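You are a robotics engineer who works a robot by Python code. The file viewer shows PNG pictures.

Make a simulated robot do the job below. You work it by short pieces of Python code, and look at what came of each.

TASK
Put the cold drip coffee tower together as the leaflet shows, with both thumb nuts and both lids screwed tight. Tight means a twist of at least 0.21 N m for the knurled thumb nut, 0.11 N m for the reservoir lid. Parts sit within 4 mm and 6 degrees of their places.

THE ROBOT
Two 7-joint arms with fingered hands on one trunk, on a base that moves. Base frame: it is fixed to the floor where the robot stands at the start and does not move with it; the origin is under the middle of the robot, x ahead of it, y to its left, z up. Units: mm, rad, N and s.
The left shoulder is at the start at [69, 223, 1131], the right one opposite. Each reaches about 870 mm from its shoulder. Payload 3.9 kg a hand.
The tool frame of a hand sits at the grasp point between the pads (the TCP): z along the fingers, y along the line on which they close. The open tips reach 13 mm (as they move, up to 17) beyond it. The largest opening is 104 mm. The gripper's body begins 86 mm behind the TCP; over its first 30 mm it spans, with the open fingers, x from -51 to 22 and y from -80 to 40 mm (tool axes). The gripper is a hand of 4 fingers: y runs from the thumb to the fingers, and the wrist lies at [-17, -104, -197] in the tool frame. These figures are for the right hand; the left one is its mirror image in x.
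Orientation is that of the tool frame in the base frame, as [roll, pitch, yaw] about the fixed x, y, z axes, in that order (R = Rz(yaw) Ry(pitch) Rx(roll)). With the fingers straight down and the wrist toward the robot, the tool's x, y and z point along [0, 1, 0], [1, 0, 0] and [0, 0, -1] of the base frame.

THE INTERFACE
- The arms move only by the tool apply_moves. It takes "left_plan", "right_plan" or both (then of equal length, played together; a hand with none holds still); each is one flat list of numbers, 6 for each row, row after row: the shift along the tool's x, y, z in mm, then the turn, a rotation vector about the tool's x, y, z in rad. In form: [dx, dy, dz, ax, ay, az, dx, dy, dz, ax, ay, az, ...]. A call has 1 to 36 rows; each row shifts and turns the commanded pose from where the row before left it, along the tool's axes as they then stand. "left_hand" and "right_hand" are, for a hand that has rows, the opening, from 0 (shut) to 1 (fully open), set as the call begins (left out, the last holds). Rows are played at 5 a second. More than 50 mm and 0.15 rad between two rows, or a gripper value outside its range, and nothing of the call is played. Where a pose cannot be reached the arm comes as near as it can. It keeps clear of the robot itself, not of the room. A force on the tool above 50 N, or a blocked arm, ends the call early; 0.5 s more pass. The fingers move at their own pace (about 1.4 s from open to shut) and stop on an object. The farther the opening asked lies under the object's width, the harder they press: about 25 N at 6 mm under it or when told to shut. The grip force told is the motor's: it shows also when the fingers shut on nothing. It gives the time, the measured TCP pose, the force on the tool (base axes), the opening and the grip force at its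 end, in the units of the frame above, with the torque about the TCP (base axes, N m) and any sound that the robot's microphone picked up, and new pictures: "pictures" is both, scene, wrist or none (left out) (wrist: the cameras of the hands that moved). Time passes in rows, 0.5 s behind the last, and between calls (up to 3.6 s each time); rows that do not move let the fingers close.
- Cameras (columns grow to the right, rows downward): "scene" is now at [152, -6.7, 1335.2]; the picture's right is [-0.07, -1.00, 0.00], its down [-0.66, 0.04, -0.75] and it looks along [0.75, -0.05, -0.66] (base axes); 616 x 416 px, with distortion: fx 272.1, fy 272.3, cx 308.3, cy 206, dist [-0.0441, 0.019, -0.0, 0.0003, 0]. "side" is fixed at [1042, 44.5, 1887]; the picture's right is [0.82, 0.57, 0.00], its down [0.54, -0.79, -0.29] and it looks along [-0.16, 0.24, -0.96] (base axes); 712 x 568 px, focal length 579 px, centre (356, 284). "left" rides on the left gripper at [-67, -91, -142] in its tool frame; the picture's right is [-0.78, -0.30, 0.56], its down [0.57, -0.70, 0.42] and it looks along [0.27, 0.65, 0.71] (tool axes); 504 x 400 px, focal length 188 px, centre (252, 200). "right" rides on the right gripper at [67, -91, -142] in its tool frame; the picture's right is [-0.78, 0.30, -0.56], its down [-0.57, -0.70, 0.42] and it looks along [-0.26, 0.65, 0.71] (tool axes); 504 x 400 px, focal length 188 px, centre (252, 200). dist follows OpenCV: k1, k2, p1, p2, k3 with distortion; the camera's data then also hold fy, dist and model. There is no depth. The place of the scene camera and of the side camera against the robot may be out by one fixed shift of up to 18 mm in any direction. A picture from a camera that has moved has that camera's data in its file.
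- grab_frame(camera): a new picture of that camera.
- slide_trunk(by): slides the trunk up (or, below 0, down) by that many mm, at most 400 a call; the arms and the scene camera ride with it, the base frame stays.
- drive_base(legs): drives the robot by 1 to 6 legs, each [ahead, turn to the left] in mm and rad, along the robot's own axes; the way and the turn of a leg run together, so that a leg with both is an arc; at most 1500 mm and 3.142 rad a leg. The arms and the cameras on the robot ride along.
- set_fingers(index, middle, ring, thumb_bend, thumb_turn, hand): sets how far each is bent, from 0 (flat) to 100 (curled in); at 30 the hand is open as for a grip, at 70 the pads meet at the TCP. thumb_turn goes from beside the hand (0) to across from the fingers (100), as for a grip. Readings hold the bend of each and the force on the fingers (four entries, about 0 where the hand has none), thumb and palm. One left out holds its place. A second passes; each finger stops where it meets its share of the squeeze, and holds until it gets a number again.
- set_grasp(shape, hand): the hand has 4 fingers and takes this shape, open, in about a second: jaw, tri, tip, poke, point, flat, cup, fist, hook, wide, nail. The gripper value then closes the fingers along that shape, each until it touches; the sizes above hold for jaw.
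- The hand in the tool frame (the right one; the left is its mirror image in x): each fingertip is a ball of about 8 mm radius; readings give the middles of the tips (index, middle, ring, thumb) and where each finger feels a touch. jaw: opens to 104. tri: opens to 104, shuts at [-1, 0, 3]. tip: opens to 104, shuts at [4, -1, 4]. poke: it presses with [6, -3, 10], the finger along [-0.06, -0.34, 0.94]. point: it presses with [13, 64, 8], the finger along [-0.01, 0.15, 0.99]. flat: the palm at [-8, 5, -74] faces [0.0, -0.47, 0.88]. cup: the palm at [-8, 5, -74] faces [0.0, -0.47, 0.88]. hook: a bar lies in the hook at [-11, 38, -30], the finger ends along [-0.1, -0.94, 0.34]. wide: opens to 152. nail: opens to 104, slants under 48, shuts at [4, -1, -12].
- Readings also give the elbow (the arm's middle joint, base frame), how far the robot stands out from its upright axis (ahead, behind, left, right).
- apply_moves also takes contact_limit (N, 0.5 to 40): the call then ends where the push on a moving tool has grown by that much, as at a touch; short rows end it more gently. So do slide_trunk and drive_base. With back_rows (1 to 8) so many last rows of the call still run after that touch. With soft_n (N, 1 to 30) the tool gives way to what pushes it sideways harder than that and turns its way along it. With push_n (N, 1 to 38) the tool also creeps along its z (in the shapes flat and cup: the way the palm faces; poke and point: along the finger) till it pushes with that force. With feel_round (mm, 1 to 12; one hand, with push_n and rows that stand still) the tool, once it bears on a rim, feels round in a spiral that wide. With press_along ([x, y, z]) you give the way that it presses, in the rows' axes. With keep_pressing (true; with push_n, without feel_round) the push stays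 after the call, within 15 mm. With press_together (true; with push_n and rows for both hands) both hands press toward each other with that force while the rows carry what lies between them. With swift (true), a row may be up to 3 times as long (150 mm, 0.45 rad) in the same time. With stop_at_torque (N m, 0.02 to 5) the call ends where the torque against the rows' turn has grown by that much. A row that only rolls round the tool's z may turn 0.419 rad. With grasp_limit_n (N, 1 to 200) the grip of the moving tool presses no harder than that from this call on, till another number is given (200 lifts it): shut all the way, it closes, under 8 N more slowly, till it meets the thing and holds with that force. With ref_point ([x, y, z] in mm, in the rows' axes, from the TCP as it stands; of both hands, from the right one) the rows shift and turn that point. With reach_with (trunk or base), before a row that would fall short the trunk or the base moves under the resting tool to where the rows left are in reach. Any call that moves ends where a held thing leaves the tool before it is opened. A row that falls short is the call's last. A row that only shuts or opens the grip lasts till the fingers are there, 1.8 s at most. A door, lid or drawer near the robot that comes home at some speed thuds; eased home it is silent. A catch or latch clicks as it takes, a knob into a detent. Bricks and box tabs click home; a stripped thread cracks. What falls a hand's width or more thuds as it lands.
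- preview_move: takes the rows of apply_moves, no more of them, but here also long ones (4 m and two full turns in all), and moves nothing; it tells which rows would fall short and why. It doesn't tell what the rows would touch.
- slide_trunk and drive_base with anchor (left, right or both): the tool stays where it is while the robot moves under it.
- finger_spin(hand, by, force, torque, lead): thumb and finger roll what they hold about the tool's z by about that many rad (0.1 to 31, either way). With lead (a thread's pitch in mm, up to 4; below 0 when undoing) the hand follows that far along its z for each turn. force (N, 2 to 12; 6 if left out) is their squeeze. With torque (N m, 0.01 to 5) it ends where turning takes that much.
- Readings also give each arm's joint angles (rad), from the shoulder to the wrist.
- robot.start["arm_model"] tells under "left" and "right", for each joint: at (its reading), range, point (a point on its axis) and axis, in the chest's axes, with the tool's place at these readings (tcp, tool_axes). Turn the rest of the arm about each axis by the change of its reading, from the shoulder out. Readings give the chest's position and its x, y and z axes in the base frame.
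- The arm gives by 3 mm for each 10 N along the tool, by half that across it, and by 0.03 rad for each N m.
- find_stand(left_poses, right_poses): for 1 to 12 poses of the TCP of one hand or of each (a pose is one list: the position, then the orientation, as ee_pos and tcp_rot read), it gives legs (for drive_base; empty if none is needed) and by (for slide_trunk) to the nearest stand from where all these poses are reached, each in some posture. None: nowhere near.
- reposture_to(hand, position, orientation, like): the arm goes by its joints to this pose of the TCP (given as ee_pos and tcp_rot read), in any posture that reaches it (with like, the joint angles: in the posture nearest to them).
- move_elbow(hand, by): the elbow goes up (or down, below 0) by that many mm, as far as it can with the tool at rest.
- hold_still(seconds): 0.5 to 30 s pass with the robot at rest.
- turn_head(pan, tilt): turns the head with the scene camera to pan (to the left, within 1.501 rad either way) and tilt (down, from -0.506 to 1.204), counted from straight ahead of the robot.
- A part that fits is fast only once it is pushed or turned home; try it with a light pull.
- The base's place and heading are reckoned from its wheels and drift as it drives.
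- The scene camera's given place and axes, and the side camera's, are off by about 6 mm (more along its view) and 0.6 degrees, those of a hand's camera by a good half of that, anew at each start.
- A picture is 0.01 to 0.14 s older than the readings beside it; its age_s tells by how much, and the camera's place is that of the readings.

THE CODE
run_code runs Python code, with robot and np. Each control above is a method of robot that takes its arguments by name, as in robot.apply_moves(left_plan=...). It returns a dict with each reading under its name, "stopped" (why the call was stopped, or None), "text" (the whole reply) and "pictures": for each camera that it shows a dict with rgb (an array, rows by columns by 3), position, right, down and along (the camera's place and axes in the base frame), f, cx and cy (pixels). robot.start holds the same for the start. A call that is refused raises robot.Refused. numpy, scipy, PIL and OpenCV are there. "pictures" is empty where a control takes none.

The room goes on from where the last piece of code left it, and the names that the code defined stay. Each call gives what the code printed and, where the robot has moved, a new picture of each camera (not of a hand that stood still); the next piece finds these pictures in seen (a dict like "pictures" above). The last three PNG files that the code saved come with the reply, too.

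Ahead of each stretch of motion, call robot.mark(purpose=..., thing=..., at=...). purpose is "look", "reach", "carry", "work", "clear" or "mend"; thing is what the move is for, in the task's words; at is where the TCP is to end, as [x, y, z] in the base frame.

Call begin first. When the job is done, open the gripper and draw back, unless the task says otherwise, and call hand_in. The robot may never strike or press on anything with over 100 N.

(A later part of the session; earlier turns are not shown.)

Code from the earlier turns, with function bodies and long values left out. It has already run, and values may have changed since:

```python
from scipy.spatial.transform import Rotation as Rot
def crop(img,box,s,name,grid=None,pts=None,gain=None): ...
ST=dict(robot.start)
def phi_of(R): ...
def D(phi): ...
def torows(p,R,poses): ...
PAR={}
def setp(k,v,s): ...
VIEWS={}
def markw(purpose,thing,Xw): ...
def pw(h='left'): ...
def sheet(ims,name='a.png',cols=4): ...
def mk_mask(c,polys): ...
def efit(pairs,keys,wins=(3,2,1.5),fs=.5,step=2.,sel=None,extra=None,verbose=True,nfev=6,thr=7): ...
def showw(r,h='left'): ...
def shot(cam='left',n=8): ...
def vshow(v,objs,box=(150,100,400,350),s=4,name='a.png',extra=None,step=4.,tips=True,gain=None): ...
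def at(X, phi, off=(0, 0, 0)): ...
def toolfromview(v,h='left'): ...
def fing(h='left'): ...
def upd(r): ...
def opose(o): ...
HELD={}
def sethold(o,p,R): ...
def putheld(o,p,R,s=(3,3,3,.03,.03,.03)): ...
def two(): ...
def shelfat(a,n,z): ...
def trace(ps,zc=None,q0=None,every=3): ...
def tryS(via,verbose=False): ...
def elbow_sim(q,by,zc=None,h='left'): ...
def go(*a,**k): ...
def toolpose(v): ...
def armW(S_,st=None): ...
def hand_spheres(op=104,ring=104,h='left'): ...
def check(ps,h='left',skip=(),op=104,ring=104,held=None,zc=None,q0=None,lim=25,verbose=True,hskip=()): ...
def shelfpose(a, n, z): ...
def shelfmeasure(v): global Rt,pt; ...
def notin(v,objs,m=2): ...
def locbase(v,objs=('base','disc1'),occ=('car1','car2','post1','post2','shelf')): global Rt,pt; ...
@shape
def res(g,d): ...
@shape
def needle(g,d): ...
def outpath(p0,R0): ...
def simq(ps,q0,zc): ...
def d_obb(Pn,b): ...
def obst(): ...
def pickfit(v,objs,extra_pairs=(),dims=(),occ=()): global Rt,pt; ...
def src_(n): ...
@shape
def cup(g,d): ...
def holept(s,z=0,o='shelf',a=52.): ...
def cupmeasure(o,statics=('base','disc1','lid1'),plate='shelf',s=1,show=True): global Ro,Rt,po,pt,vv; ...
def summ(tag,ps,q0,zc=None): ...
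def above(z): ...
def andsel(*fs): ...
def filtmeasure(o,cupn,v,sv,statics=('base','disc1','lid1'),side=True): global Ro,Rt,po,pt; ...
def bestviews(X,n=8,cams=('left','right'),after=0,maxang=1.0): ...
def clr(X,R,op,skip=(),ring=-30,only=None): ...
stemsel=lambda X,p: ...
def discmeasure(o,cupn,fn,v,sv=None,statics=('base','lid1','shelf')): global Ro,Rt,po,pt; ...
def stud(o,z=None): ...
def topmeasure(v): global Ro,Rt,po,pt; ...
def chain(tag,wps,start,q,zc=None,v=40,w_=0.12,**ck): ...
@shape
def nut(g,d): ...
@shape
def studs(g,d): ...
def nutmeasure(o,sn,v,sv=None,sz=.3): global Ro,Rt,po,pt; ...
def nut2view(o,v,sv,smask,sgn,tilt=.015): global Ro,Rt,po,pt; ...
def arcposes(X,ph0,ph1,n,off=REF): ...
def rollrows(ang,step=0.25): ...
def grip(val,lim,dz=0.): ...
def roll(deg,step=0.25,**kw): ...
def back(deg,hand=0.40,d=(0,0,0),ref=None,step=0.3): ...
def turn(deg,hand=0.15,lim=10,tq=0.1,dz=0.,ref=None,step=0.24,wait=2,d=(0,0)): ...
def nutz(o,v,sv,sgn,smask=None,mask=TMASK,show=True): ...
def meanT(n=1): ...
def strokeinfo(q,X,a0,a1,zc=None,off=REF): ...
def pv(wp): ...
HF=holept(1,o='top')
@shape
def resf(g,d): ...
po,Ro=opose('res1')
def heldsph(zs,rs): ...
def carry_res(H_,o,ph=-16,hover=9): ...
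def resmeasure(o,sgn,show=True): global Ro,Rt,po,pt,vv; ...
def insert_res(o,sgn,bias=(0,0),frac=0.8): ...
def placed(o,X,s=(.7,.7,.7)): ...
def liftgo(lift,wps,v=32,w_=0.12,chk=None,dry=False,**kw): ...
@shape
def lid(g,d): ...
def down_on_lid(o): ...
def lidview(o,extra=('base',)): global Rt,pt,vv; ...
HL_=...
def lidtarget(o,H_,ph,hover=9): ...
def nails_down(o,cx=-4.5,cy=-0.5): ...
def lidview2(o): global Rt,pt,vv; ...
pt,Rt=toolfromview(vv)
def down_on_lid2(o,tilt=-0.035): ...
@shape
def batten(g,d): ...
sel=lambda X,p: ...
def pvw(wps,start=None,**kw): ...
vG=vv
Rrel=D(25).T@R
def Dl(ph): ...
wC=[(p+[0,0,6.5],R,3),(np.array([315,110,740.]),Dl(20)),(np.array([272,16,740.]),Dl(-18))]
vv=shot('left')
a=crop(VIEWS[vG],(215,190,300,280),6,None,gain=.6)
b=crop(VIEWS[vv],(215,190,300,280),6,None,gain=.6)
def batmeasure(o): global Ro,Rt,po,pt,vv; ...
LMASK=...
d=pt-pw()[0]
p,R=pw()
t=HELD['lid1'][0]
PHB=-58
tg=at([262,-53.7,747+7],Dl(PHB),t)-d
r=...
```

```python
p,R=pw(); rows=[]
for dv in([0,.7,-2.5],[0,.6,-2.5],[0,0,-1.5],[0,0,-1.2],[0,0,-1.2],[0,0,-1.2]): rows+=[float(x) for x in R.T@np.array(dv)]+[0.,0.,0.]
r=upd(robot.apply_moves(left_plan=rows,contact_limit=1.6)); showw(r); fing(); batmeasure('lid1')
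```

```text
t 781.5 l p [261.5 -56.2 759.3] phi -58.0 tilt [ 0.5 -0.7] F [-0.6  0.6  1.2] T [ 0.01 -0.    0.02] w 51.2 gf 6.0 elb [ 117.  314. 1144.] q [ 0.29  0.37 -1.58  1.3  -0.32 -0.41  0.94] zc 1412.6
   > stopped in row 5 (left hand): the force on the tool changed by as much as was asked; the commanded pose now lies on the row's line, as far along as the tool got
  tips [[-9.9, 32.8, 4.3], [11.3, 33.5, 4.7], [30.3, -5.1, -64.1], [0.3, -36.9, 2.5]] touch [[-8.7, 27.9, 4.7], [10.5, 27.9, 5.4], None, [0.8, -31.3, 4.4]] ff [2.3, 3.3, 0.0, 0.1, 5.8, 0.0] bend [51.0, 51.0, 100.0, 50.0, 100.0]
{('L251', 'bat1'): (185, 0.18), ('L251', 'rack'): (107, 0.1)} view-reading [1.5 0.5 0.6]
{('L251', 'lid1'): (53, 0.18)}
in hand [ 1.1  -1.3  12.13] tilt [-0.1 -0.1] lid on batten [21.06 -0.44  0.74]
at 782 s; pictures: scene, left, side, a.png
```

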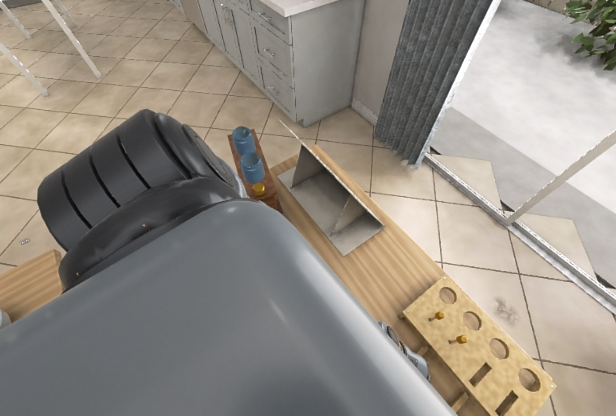

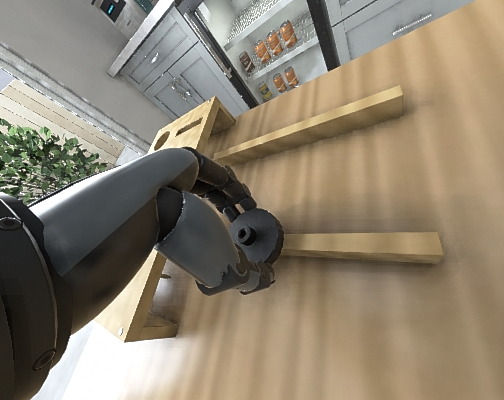

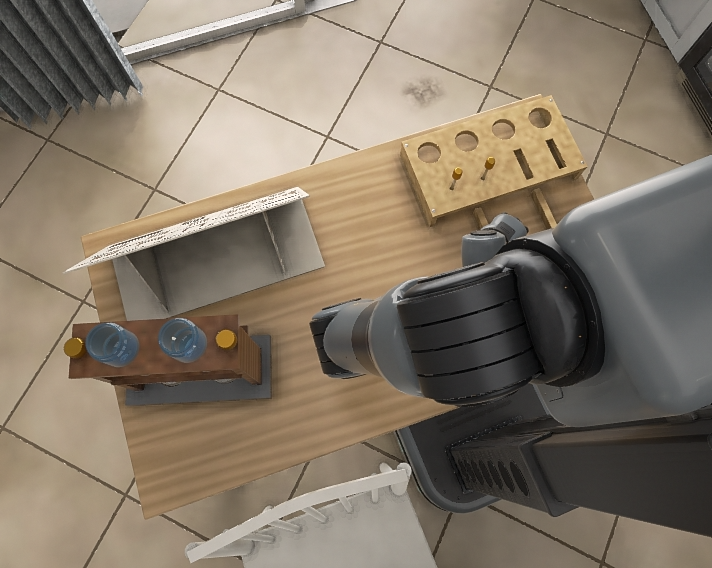

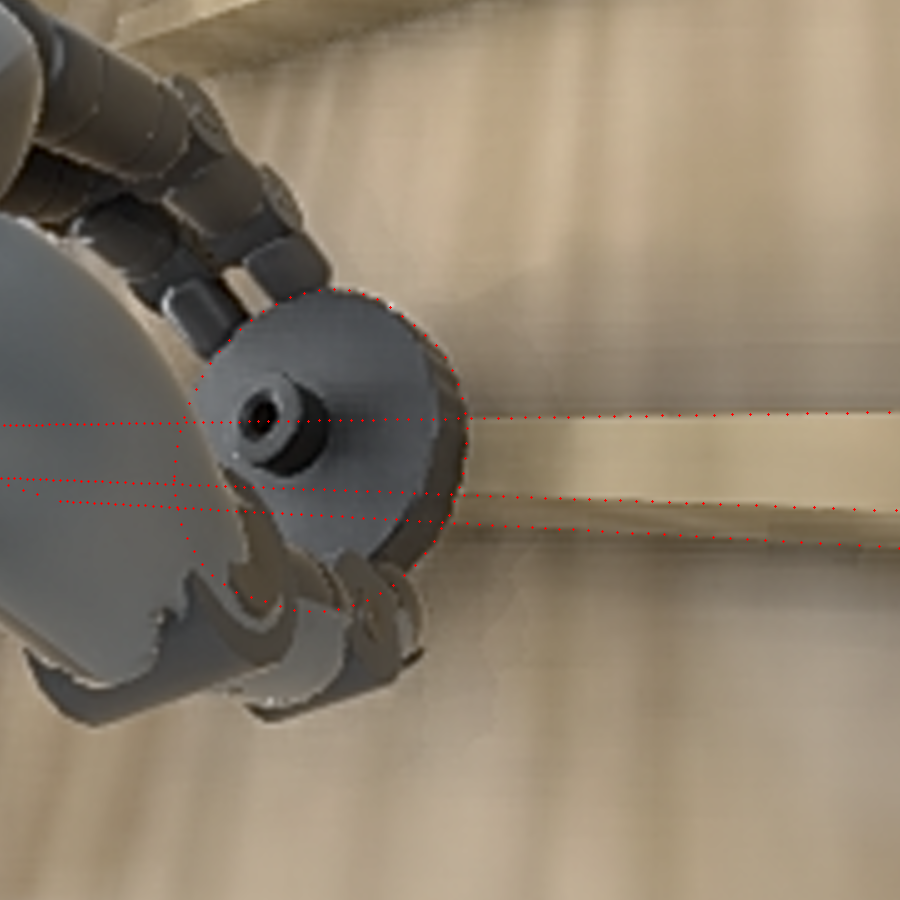

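```python
def regrip_deep(o,dz=5.2):
    global r
    p,R=pw(); po,Ro=opose(o); Rn=D(phi_of(R)); e=Rt.T@(po-pt); sh=R@np.array([e[0]-.7,e[1]+.2,0]); sh[2]=-dz
    rows=[0.]*6+torows(p,R,[(p+sh*.5,Rot.from_rotvec(Rot.from_matrix(Rn@R.T).as_rotvec()*.5).as_matrix()@R),(p+sh,Rn)])
    r=upd(robot.apply_moves(left_plan=[float(x) for x in rows],left_hand=0.58)); showw(r)
    global vO
    vO=shot('left')
regrip_deep('lid1')
a=crop(VIEWS[vv],(215,190,300,280),6,None,gain=.6); b=crop(VIEWS[vO],(215,190,300,280),6,None,gain=.6); sheet([a,b],'b.png',2)
HELD['lid1']=(np.array([.7,-.2,7.0]),np.diag([1.,-1,-1])); batmeasure('lid1'); fing()
```

```text
t 783.1 l p [261.  -55.  752.2] phi -58.1 tilt [0.4 0.2] F [-0.3  0.1 -0.1] T [0.01 0.03 0.04] w 60.0 gf 0.1 elb [ 114.  310. 1145.] q [ 0.29  0.36 -1.58  1.28 -0.32 -0.41  0.94] zc 1412.6
{('L253', 'bat1'): (183, 0.18), ('L253', 'rack'): (113, 0.12)} view-reading [0.9 0.9 2.7]
{('L253', 'lid1'): (35, 0.14)}
in hand [ 1.02 -0.71  6.87] tilt [-0.4  0. ] lid on batten [20.21  0.75  1.08]
  tips [[-10.4, 38.2, 4.7], [11.9, 37.5, 3.7], [29.9, -7.7, -54.9], [0.8, -38.5, 2.9]] touch None ff [0.0, 0.0, 0.0, 0.0, 0.0, 0.0] bend [47.0, 47.0, 95.0, 47.0, 100.0]
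at 783 s; pictures: scene, left, side, b.png, a.png
```

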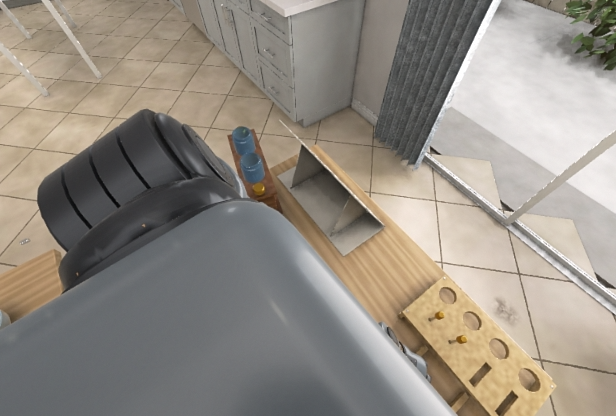

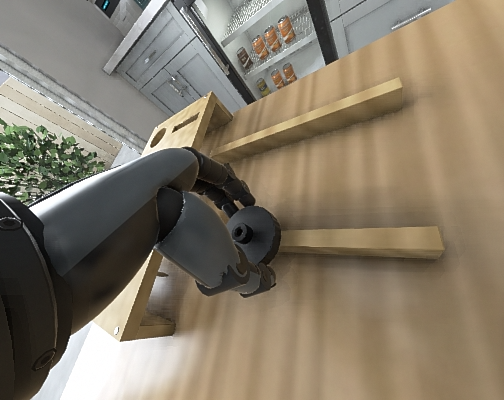

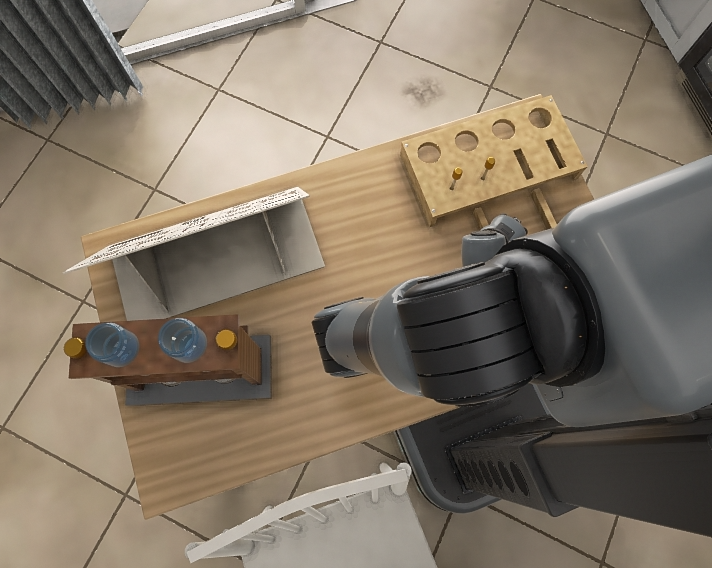

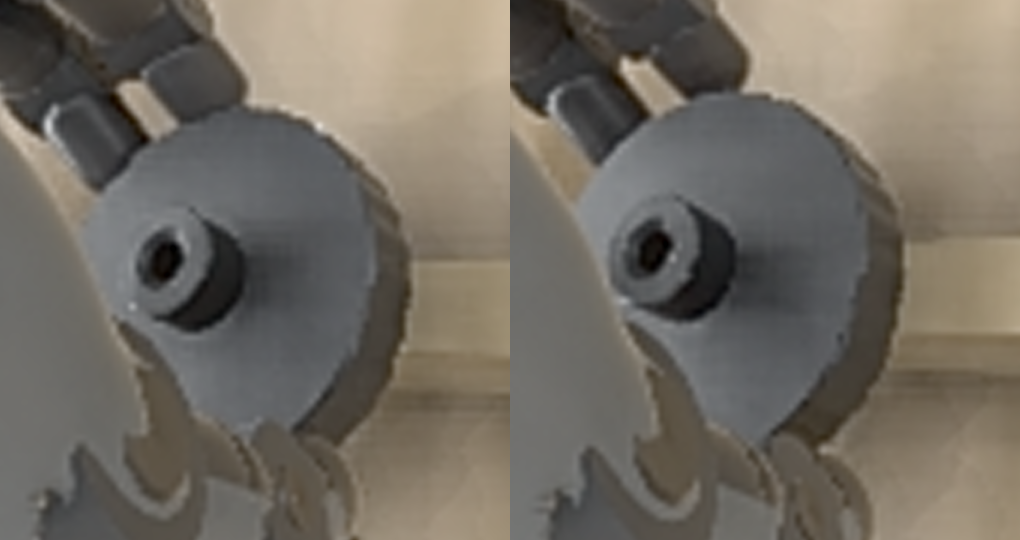

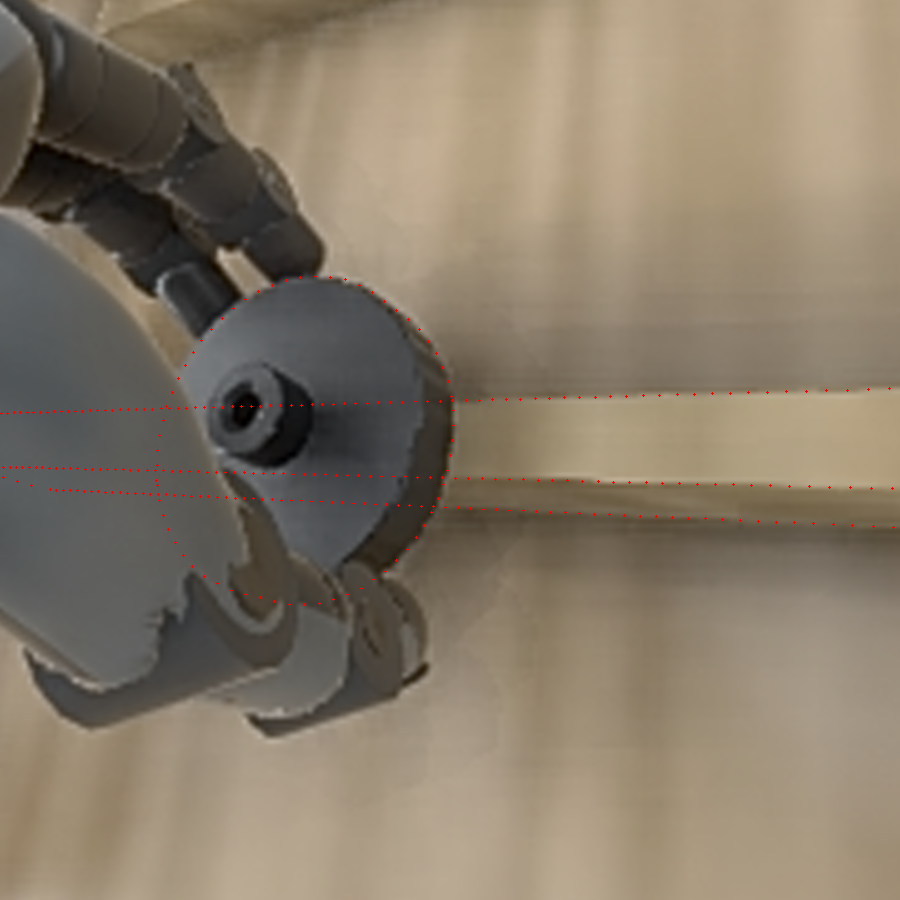

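```python
r=upd(robot.apply_moves(left_plan=[0.]*6*2,left_hand=0.45,grasp_limit_n=10)); showw(r); fing(); batmeasure('lid1'); vG=vv
```

```text
t 784.4 l p [261.  -55.1 752.4] phi -58.0 tilt [ 0.3 -0. ] F [ 0.5  0.7 -0.2] T [ 0.01 -0.01 -0.03] w 52.0 gf 10.3 elb [ 114.  310. 1145.] q [ 0.29  0.36 -1.58  1.28 -0.32 -0.41  0.94] zc 1412.7
  tips [[-10.3, 33.9, 4.4], [10.7, 34.8, 3.9], [29.4, -6.2, -59.7], [0.0, -35.1, 3.4]] touch [[-9.0, 28.7, 3.5], [10.0, 29.3, 4.9], None, [1.5, -28.7, 3.1]] ff [4.2, 5.0, 0.0, 0.0, 9.1, 0.0] bend [50.0, 49.0, 99.0, 50.0, 100.0]
{('L254', 'bat1'): (185, 0.19), ('L254', 'rack'): (106, 0.12)} view-reading [-0.2  1.1  3.3]
{('L254', 'lid1'): (33, 0.15)}
in hand [1.39 0.59 6.71] tilt [-0.3 -0.1] lid on batten [19.98 -0.05  2.03]
at 784 s; pictures: scene, left, side, a.png
```

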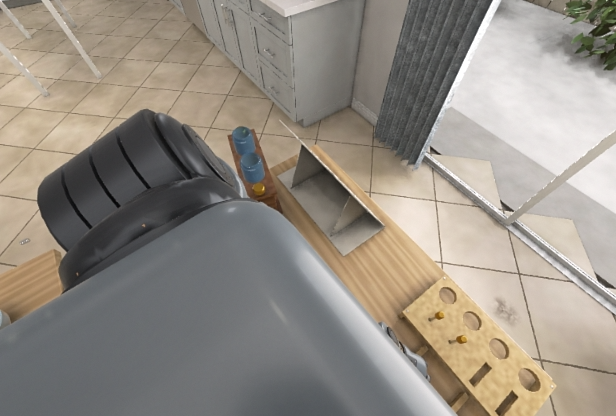

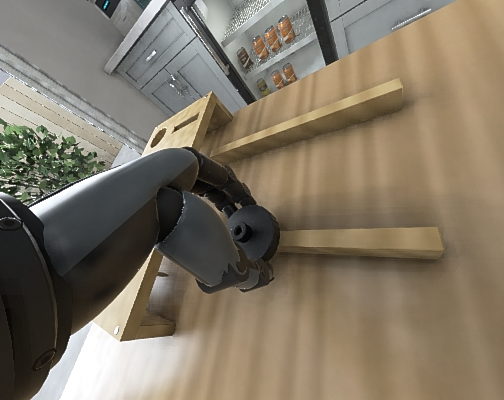

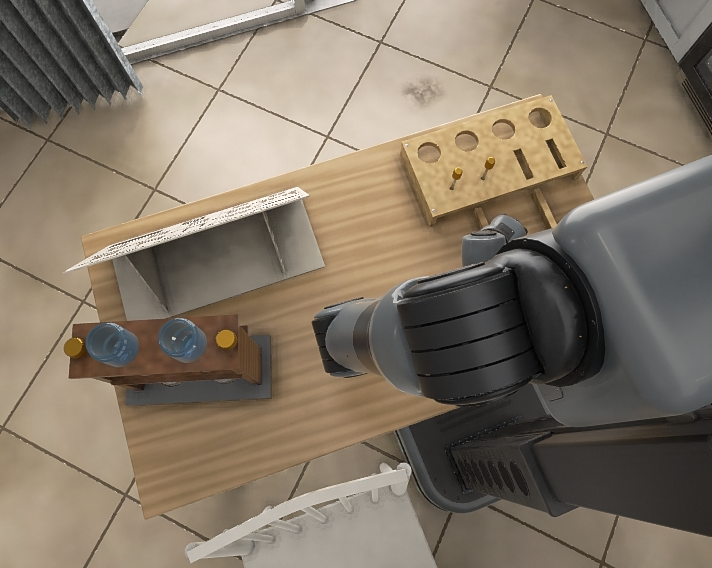

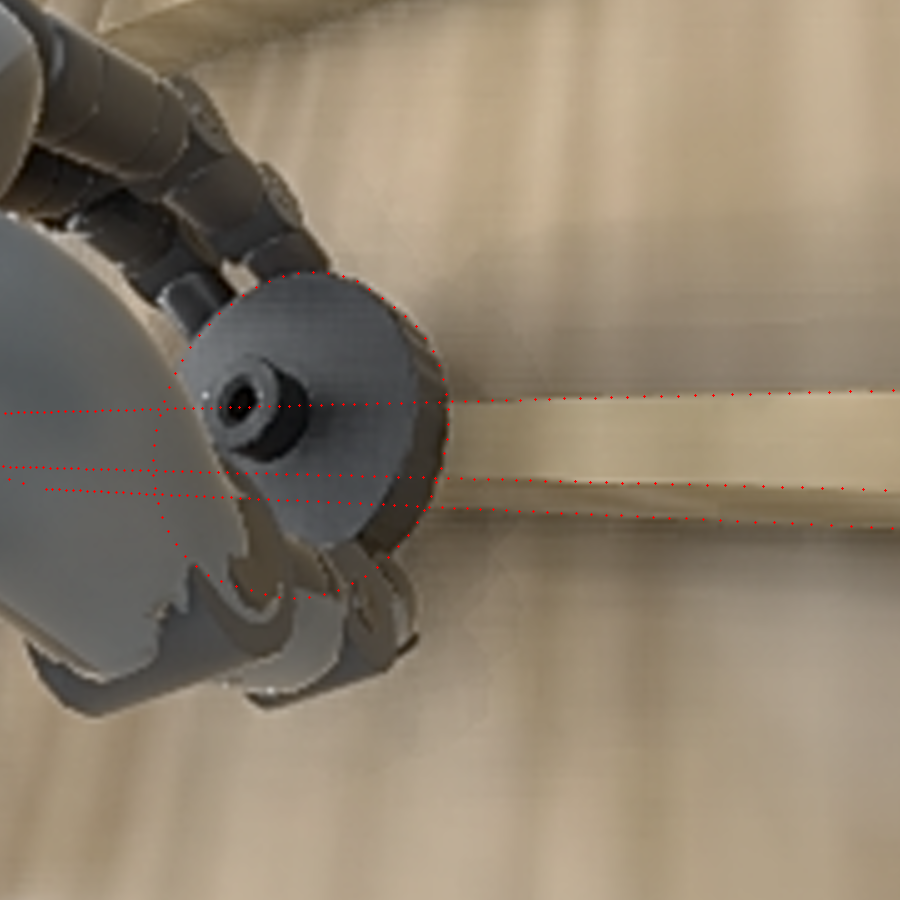

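```python
sethold('lid1',pt,Rt); HELD['lid1']=(np.array([1.2,0.3,6.9]),HELD['lid1'][1]); p,R=pw(); q=np.array(ST['left_joint angles']); zc=ST['chest position'][2]
HL_=(HL_[0]*[1,1,0]+[0,0,1.5],HL_[1])
for php in(90,110,125):
    tg,Rf=lidtarget('lid1',HF,php,hover=10); phb=-58
    wB=[(p+[0,0,30],R,15),(np.array([335,140,960.]),D(phb+(php-phb)*.3)),(np.array([345,400,1095.]),D(phb+(php-phb)*.62)),(np.array([305,590,1112.]),D(php-12)),(tg+[8,-6,22],Rf,15),(tg,Rf)]
    s_,q1=chain('carry',wB,(p,R),q,zc,v=32,op=52,ring=-30,held=HL_,skip=('lid1','bat1'),lim=35)
    last,qq,Q=strokeinfo(q1,np.r_[HF[:2],1060],php,-170,zc,off=np.zeros(3)); print(last,Q[::5].round(2))
    print(pvw(wB+[(np.r_[HF[:2],1060],D(a)) for a in np.arange(php,-111,-40)]))
```

```text
carry 30 bad 4 maxstep 0.19 q [-0.21  2.25 -0.88  2.17  0.74 -0.71  2.59] minq6 0.46 maxq4 2.48
rows 30 ikfail [16, 17, 18, 19] q [-0.23  2.26 -0.87  2.17  0.74 -0.71  2.59] min|q6| 0.46 elbow [  53.  479. 1573.] near {('hand', 'res1'): (7, 29), ('held', 'res1'): (6, 29)}
54.86486486486486 [[-0.23  2.2  -0.93  2.13  0.54 -0.65  2.62]]
every row is in reach
carry 31 bad 3 maxstep 0.17 q [-0.74  1.35  0.23  2.04  0.7  -1.55  2.19] minq6 0.46 maxq4 2.48
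rows 31 ikfail [16, 17, 18] q [-0.73  1.33  0.23  2.04  0.68 -1.57  2.17] min|q6| 0.46 elbow [ -70.  508. 1370.] near {('hand', 'res1'): (7, 30), ('held', 'res1'): (6, 30)}
68.0 [[-0.79  1.35  0.2   2.04  0.62 -1.43  2.13]
 [-1.08  1.28  0.37  2.07  0.45 -0.94  1.66]]
every row is in reach
carry 32 bad 1 maxstep 0.14 q [-0.46  1.09  0.19  1.95  0.57 -1.87  2.19] minq6 0.46 maxq4 2.48
rows 32 ikfail [17] q [-0.46  1.09  0.19  1.95  0.57 -1.87  2.19] min|q6| 0.46 elbow [ -53.  489. 1292.] near {('hand', 'res1'): (7, 31), ('held', 'res1'): (6, 31)}
47.73809523809524 [[-0.52  1.09  0.16  1.96  0.52 -1.75  2.13]
 [-0.84  1.12  0.29  2.07  0.43 -1.26  1.7 ]
 [-1.09  1.15  0.43  2.05  0.54 -0.71  1.18]]
every row is in reach
at 784 s; pictures: scene, side
```

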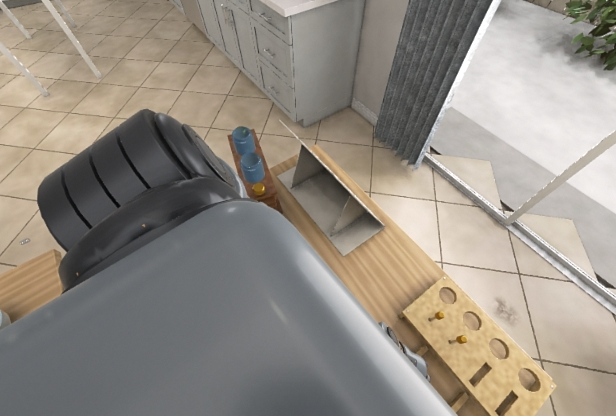

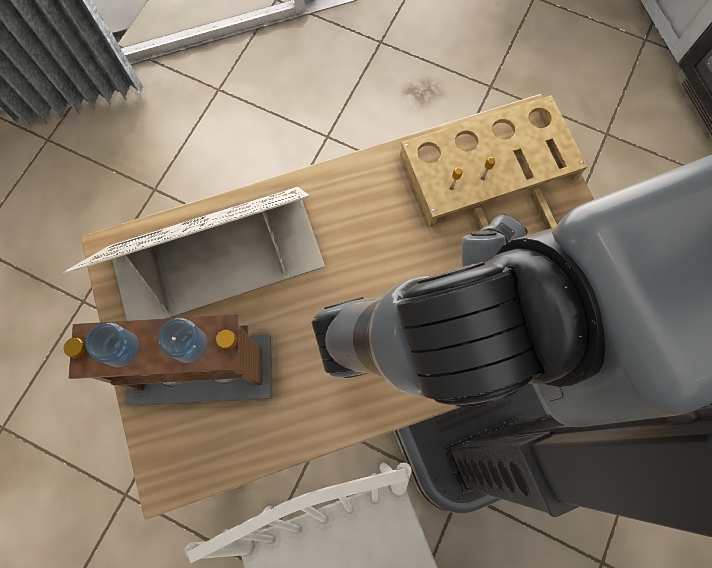

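```python
s0=(p+[0,0,62],R)
for php,f1,f2,x2 in((130,.3,.62,345),(130,.22,.5,380),(130,.45,.75,345),(130,.55,.8,330)):
    tg,Rf=lidtarget('lid1',HF,php,hover=10); phb=-58
    wB=[(np.array([320,140,965.]),D(phb+(php-phb)*f1)),(np.array([x2,400,1095.]),D(phb+(php-phb)*f2)),(np.array([305,590,1112.]),D(php-12)),(tg+[8,-6,22],Rf,15),(tg,Rf)]
    s_,q1=chain('carry',wB,s0,q,zc+62,v=32,op=52,ring=-30,held=HL_,skip=('lid1','bat1'),lim=35)
    last,qq,Q=strokeinfo(q1,np.r_[HF[:2],1060],php,-170,zc+62,off=np.zeros(3)); print(last,Q[::6].round(2))
    print(pvw([(a[0]-[0,0,62],a[1]) for a in wB]+[(np.r_[HF[:2],998],D(a)) for a in np.arange(php,-111,-40)]))
```

```text
carry 31 bad 0 maxstep 0.12 q [-0.31  0.82  0.14  1.77  0.29 -1.87  2.11] minq6 0.45 maxq4 2.31
rows 31 ikfail [] q [-0.31  0.82  0.14  1.77  0.29 -1.87  2.11] min|q6| 0.45 elbow [ -32.  448. 1284.] near {('hand', 'res1'): (7, 30), ('held', 'res1'): (6, 30)}
22.857142857142847 [[-0.36  0.83  0.1   1.78  0.27 -1.75  2.05]
 [-0.7   0.96  0.15  1.93  0.26 -1.17  1.61]
 [-0.98  1.18  0.21  1.88  0.47 -0.47  1.08]]
every row is in reach
carry 34 bad 0 maxstep 0.12 q [-0.41  1.36 -0.14  1.84  0.82 -1.63  2.51] minq6 0.44 maxq4 2.29
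rows 34 ikfail [] q [-0.41  1.36 -0.14  1.84  0.82 -1.63  2.51] min|q6| 0.44 elbow [ -21.  517. 1411.] near {('hand', 'leaflet'): (35, 12), ('hand', 'res1'): (7, 33), ('held', 'res1'): (6, 33)}
58.57142857142857 [[-0.43  1.36 -0.19  1.85  0.74 -1.53  2.45]
 [-0.89  1.51 -0.02  1.95  0.41 -0.95  2.12]]
every row is in reach
carry 32 bad 0 maxstep 0.09 q [-0.16  0.48  0.35  1.7  -0.13 -1.88  1.78] minq6 0.45 maxq4 2.17
rows 32 ikfail [] q [-0.16  0.48  0.35  1.7  -0.13 -1.88  1.78] min|q6| 0.45 elbow [   5.  379. 1222.] near {('hand', 'res1'): (7, 31), ('held', 'res1'): (6, 31)}
-148.5714285714286 [[-0.22  0.48  0.32  1.71 -0.11 -1.77  1.73]
 [-0.53  0.58  0.3   1.91  0.08 -1.27  1.25]
 [-0.8   0.84  0.34  1.91  0.6  -0.72  0.61]
 [-0.88  1.22  0.38  1.69  1.84 -0.6  -0.76]
 [-0.48  1.21  0.28  1.33  2.   -1.25 -1.58]
 [-0.08  1.23 -0.01  1.08  1.84 -1.7  -2.17]
 [ 0.08  1.24 -0.25  1.14  1.6  -1.87 -2.71]]
every row is in reach
carry 35 bad 0 maxstep 0.09 q [-0.11  0.39  0.42  1.68 -0.24 -1.86  1.69] minq6 0.44 maxq4 2.12
rows 35 ikfail [] q [-0.11  0.39  0.42  1.68 -0.24 -1.86  1.69] min|q6| 0.44 elbow [  20.  359. 1211.] near {('hand', 'res1'): (7, 34), ('held', 'res1'): (6, 34)}
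-148.5714285714286 [[-0.17  0.39  0.39  1.69 -0.22 -1.75  1.64]
 [-0.48  0.48  0.36  1.9   0.02 -1.29  1.15]
 [-0.73  0.73  0.39  1.92  0.6  -0.8   0.48]
 [-0.81  1.08  0.43  1.71  1.68 -0.71 -0.72]
 [-0.46  1.15  0.33  1.34  1.92 -1.3  -1.56]
 [-0.09  1.2   0.04  1.09  1.79 -1.72 -2.16]
 [ 0.07  1.21 -0.21  1.14  1.56 -1.89 -2.71]]
every row is in reach
at 784 s; pictures: scene, side
```

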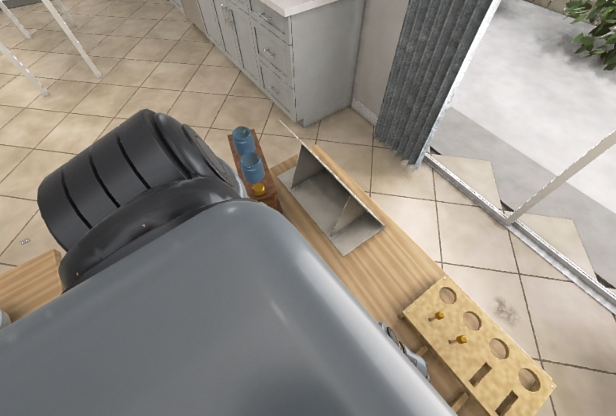

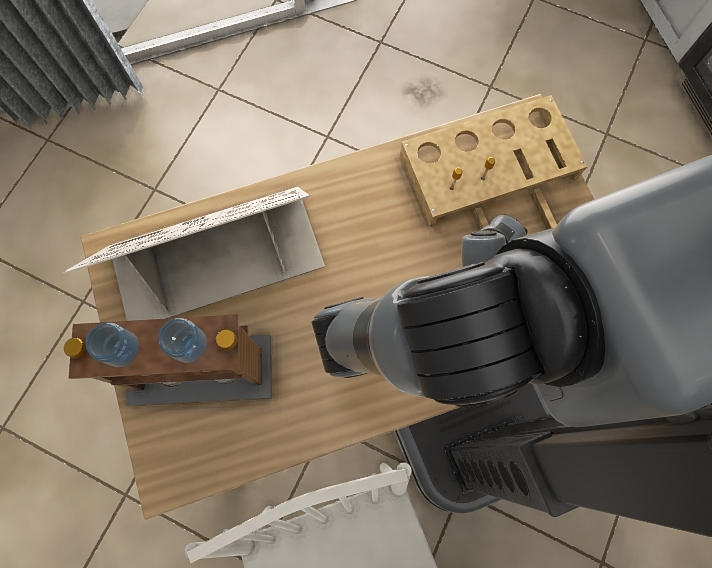

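```python
markw('carry','reservoir lid',HF+[0,0,62])
r=upd(robot.slide_trunk(by=62)); showw(r); fing()
php=130; f1,f2,x2=.5,.78,335; tg,Rf=lidtarget('lid1',HF,php,hover=10)
wB=[(np.array([320,140,965.]),D(phb+(php-phb)*f1)),(np.array([x2,400,1095.]),D(phb+(php-phb)*f2)),(np.array([305,590,1112.]),D(php-12)),(tg+[8,-6,22],Rf,15),(tg,Rf)]
r=go(wB,v=30,w_=0.12,chk=dict(op=52,ring=-30,held=HL_,skip=('lid1','bat1'),lim=35)); fing()
def lidmeasure(o,rs,show=True,fitres=True):
    global vv,pt,Rt,po,Ro
    vv=shot('left',12); mk_mask(VIEWS[vv],LMASK); putheld(o,*pw())
    setp('v_'+vv,[1.0,-.4,-.2,-.001,.002,-.003],[2,2,1.5,.004,.004,.004])
    occ=[o,'res1','res2']+[x for x in('lid1','lid2') if x!=o and opose(x)[0][2]>900]
    st=efit([(vv,'top'),(vv,'nut1'),(vv,'nut2')],['v_'+vv],wins=(4,3,2,1.5),fs=.4,sel={'top':notin(vv,occ+['nut1','nut2'],m=3),'nut1':notin(vv,occ,m=3),'nut2':notin(vv,occ,m=3)},verbose=False); pt,Rt=toolfromview(vv)
    print(st,'view-reading',(pt-pw()[0]).round(1))
    putheld(o,pt,Rt,s=(.7,.7,.5,.001,.008,.008)); print(efit([(vv,o)],['o_'+o],wins=(2,1.5,1.2),fs=.4,verbose=False,thr=5))
    h_=holept(1 if rs=='res1' else -1,o='top')
    if fitres:
        setp('o_'+rs,h_+[0,0,-3.5],[.7,.7,.4]); print(efit([(vv,rs)],['o_'+rs],wins=(2,1.5,1.2),fs=.4,verbose=False,thr=5,sel={rs:notin(vv,[x for x in occ if x!=rs],m=2)}),'res-hole',(opose(rs)[0]-h_).round(2))
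    po,Ro=opose(o); nk=opose(rs)[0]+[0,0,62.1]; print('in hand',(Rt.T@(po-pt)).round(2),'tilt',np.degrees(Ro[:2,2]).round(1),'lid-neck',(po-nk).round(2))
    vshow(vv,[o,rs,'top'],box=(205,180,345,320),s=7,name='a.png',gain=.7,step=2.5,tips=False)
lidmeasure('lid1','res1')
```

```text
t 785.8 l p [261.1 -54.9 814.5] phi -58.0 tilt [ 0.3 -0. ] F [ 0.8  0.4 -0.5] T [ 0.02  0.01 -0.02] w 51.3 gf 10.0 elb [ 118.  312. 1207.] q [ 0.29  0.36 -1.59  1.28 -0.32 -0.41  0.95] zc 1474.0
  tips [[-10.3, 33.9, 4.4], [11.1, 33.4, 4.0], [29.8, -5.2, -63.5], [0.0, -35.1, 3.4]] touch [[-8.3, 27.6, 3.6], [9.4, 29.3, 3.3], None, [0.8, -29.1, 3.1]] ff [4.2, 5.1, 0.1, 0.0, 9.0, 0.0] bend [50.0, 49.0, 100.0, 50.0, 100.0]
rows 35 ikfail [] q [-0.14  0.44  0.38  1.69 -0.18 -1.88  1.74] min|q6| 0.45 elbow [  11.  371. 1217.] near {('hand', 'res1'): (7, 34), ('held', 'res1'): (6, 34)}
t 793.2 l p [ 247.9  644.5 1078.7] phi 129.8 tilt [-0.2  0.2] F [ 0.4 -1.4  0.5] T [0.   0.05 0.02] w 51.3 gf 10.1 elb [  14.  370. 1219.] q [-0.13  0.44  0.38  1.68 -0.18 -1.87  1.74] zc 1474.3
  tips [[-10.3, 33.9, 4.4], [11.1, 33.4, 4.0], [29.8, -5.2, -63.5], [0.0, -35.1, 3.4]] touch [[-9.2, 27.7, 3.6], [10.0, 29.3, 4.7], None, [1.3, -29.5, 3.3]] ff [4.2, 5.1, 0.0, 0.0, 8.9, 0.0] bend [50.0, 49.0, 100.0, 50.0, 100.0]
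{('L255', 'top'): (235, 0.18), ('L255', 'nut1'): (11, 0.34), ('L255', 'nut2'): (42, 0.28)} view-reading [-0.6 -1.  -0.4]
{('L255', 'lid1'): (33, 0.15)}
{('L255', 'res1'): (41, 0.65)} res-hole [-0.87  0.18 -3.24]
in hand [1.16 0.6  6.82] tilt [ 0.3 -0.3] lid-neck [ 1.69 -0.13 10.13]
at 793 s; pictures: scene, right, left, side, a.png
```

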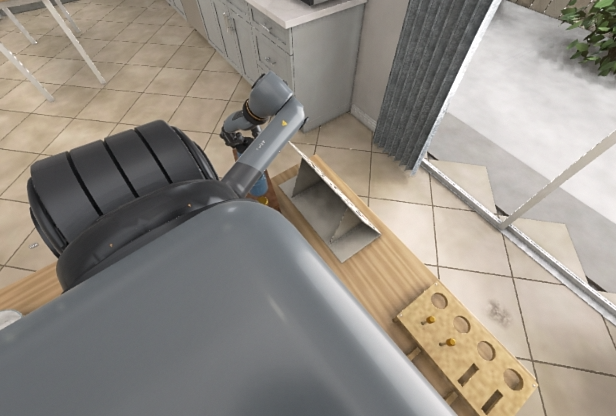

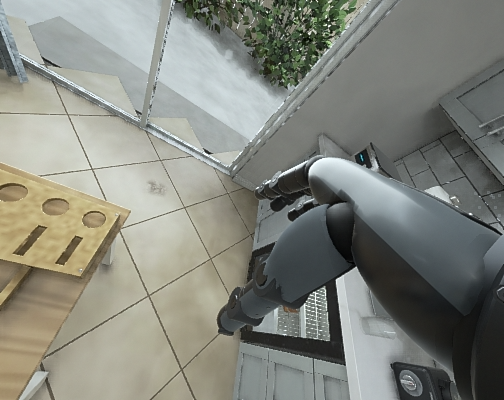

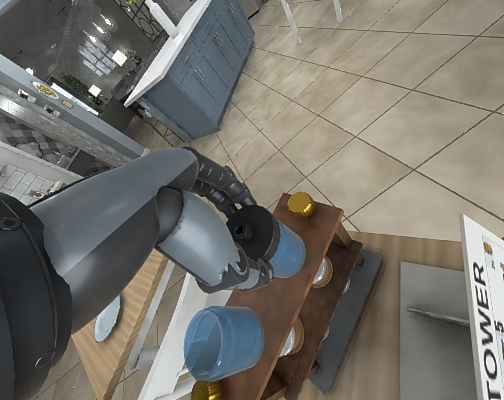

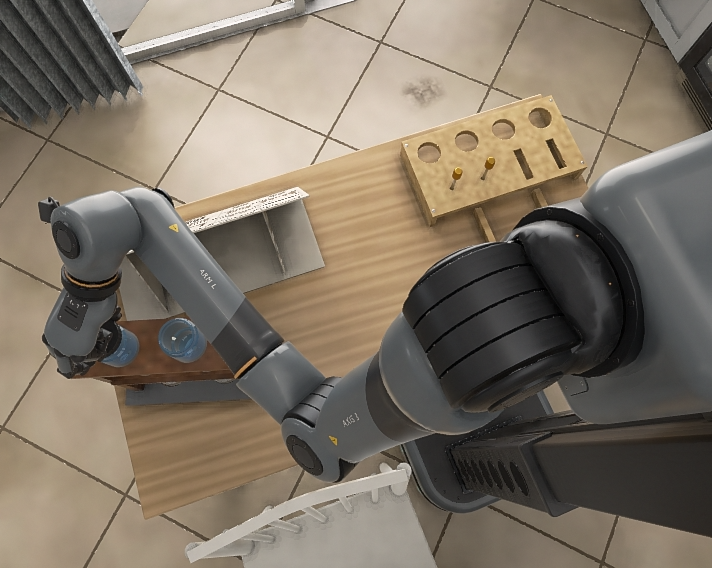

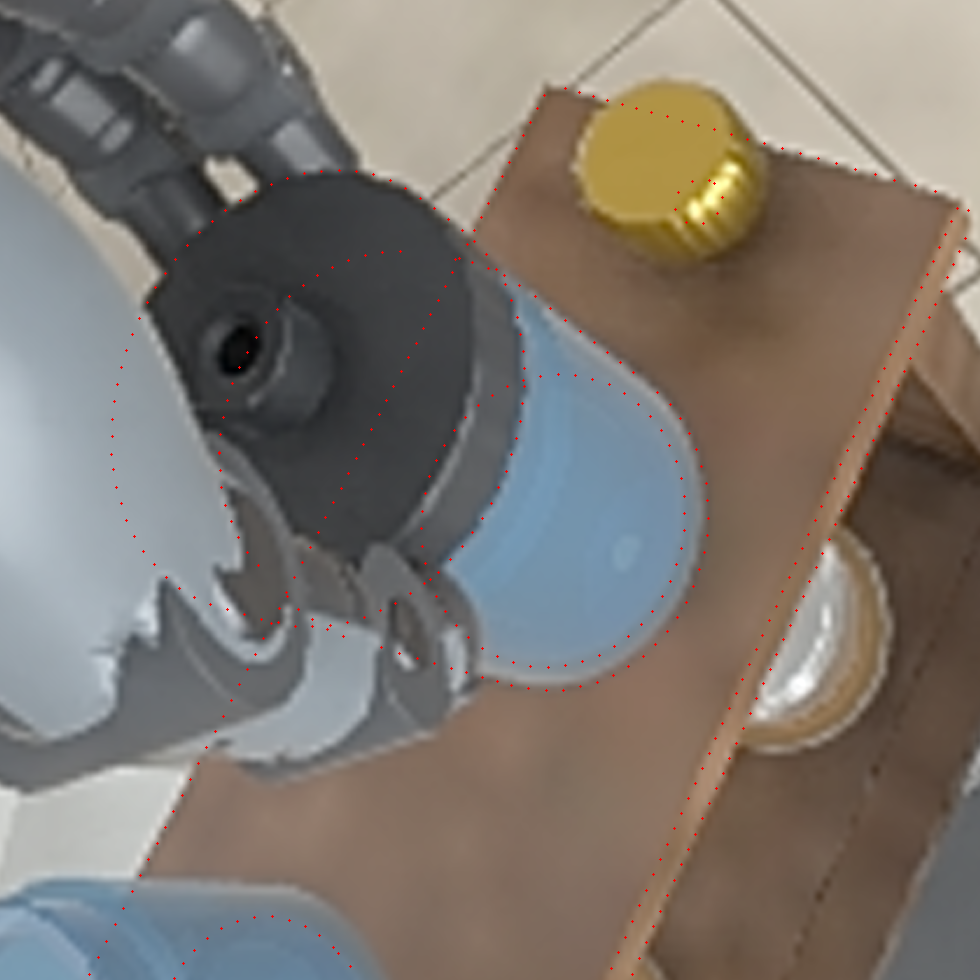

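```python
p,R=pw(); rows=[]
for dv in([-.6,0,-3],[-.6,0,-3],[0,0,-2.5],[0,0,-2],[0,0,-2],[0,0,-2],[0,0,-2],[0,0,-2],[0,0,-2]): rows+=[float(x) for x in R.T@np.array(dv)]+[0.,0.,0.]
r=upd(robot.apply_moves(left_plan=rows,contact_limit=2.2)); showw(r); fing(); lidmeasure('lid1','res1')
```

```text
t 794.8 l p [ 246.5  643.3 1069.6] phi 129.8 tilt [-0.2  0.2] F [-0.  -0.9  0. ] T [0.02 0.06 0.01] w 51.5 gf 9.9 elb [  13.  364. 1214.] q [-0.14  0.43  0.38  1.66 -0.19 -1.85  1.74] zc 1474.3
   > stopped in row 6 (left hand): the force on the tool changed by as much as was asked; the commanded pose now lies on the row's line, as far along as the tool got
  tips [[-10.3, 33.9, 4.4], [11.1, 33.4, 4.0], [29.8, -5.2, -63.5], [0.0, -35.1, 3.4]] touch [[-8.4, 28.4, 3.7], [10.4, 28.7, 4.4], None, [1.4, -29.6, 2.8]] ff [4.2, 5.2, 0.0, 0.0, 9.0, 0.0] bend [50.0, 49.0, 100.0, 50.0, 100.0]
{('L256', 'top'): (241, 0.2), ('L256', 'nut1'): (6, 0.64), ('L256', 'nut2'): (43, 0.23)} view-reading [-0.3 -0.2 -0.5]
{('L256', 'lid1'): (33, 0.11)}
{('L256', 'res1'): (43, 0.18)} res-hole [-0.86 -0.27 -3.26]
in hand [1.34 0.58 6.79] tilt [ 0.2 -0.3] lid-neck [ 0.51 -0.22  0.93]
at 795 s; pictures: scene, left, side, a.png
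```

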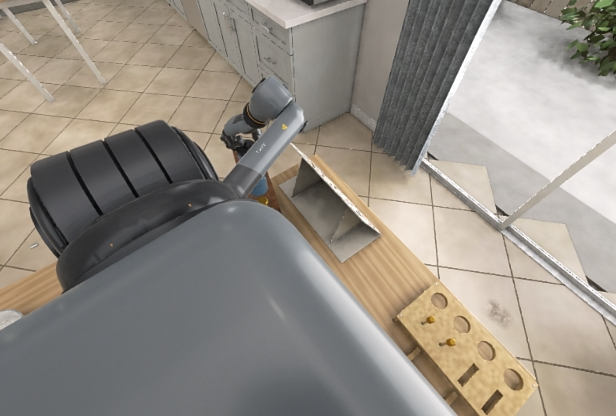

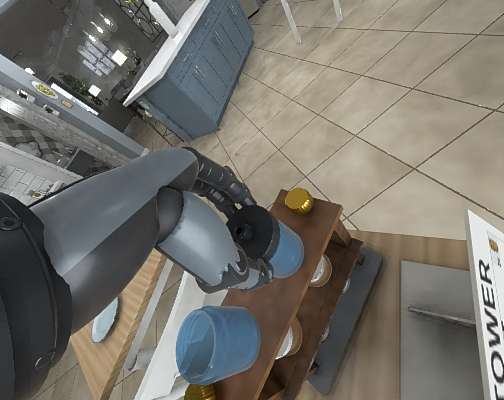

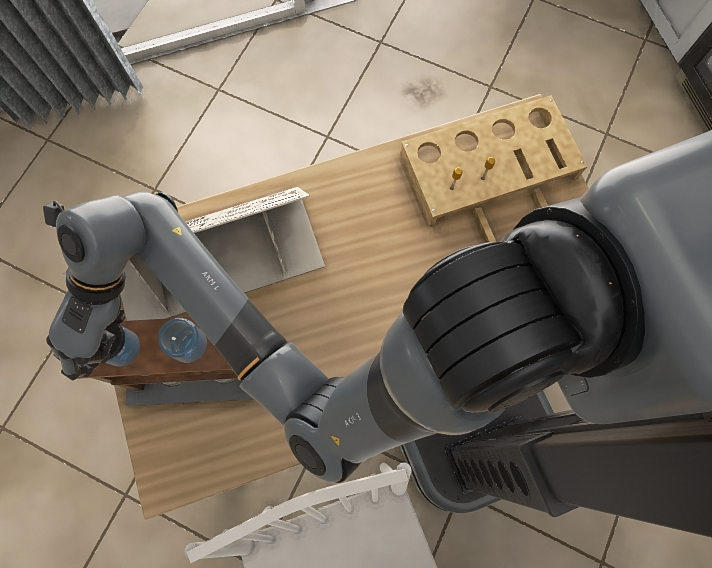

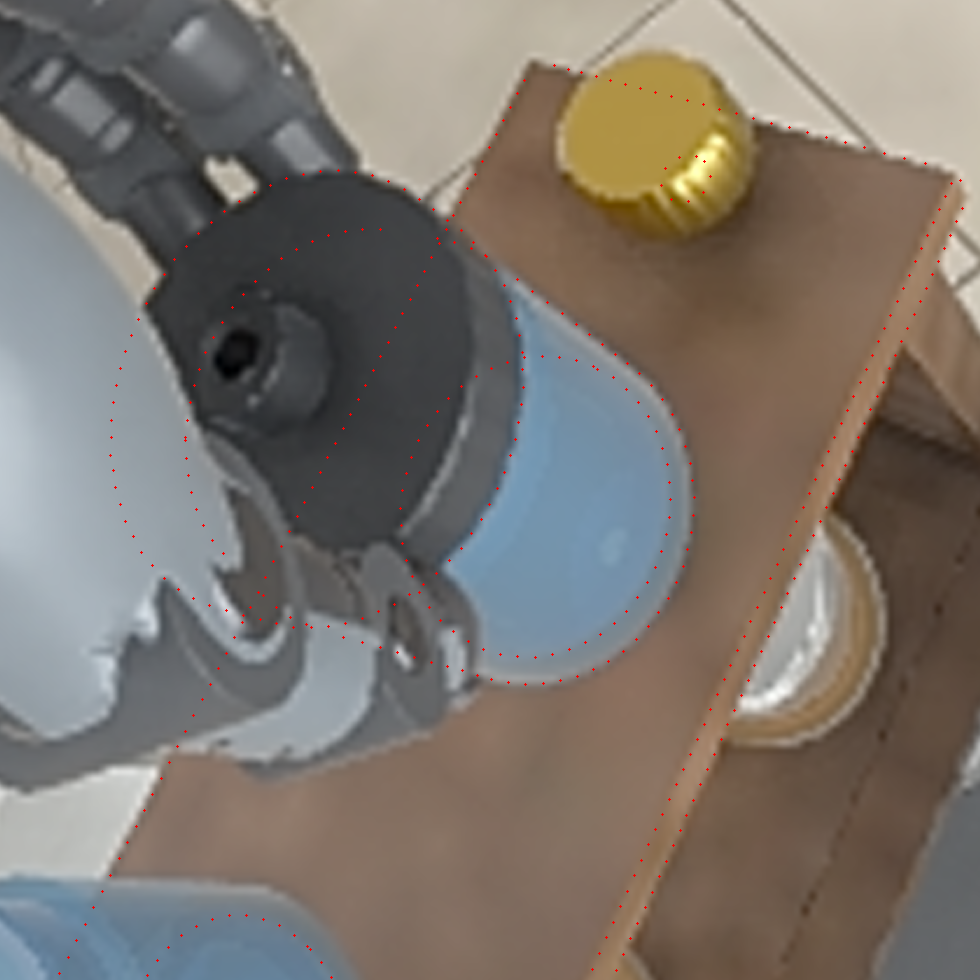

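```python
s=shot('side'); c=shot('scene')
a=vshow(s,['lid1','res1','top'],box=(60,300,160,400),s=7,name=None,step=2.5,gain=.7)
b=vshow(c,['lid1','res1','top'],box=(205,115,285,195),s=8.75,name=None,step=2.5,gain=.7)
sheet([a,b],'b.png',2)
crop(VIEWS[vv],(235,200,315,285),11,'a.png',gain=.75); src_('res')
```

```text
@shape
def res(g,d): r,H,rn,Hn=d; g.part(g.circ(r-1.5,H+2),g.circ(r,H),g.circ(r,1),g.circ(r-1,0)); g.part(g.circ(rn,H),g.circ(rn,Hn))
at 795 s; pictures: b.png, a.png
```

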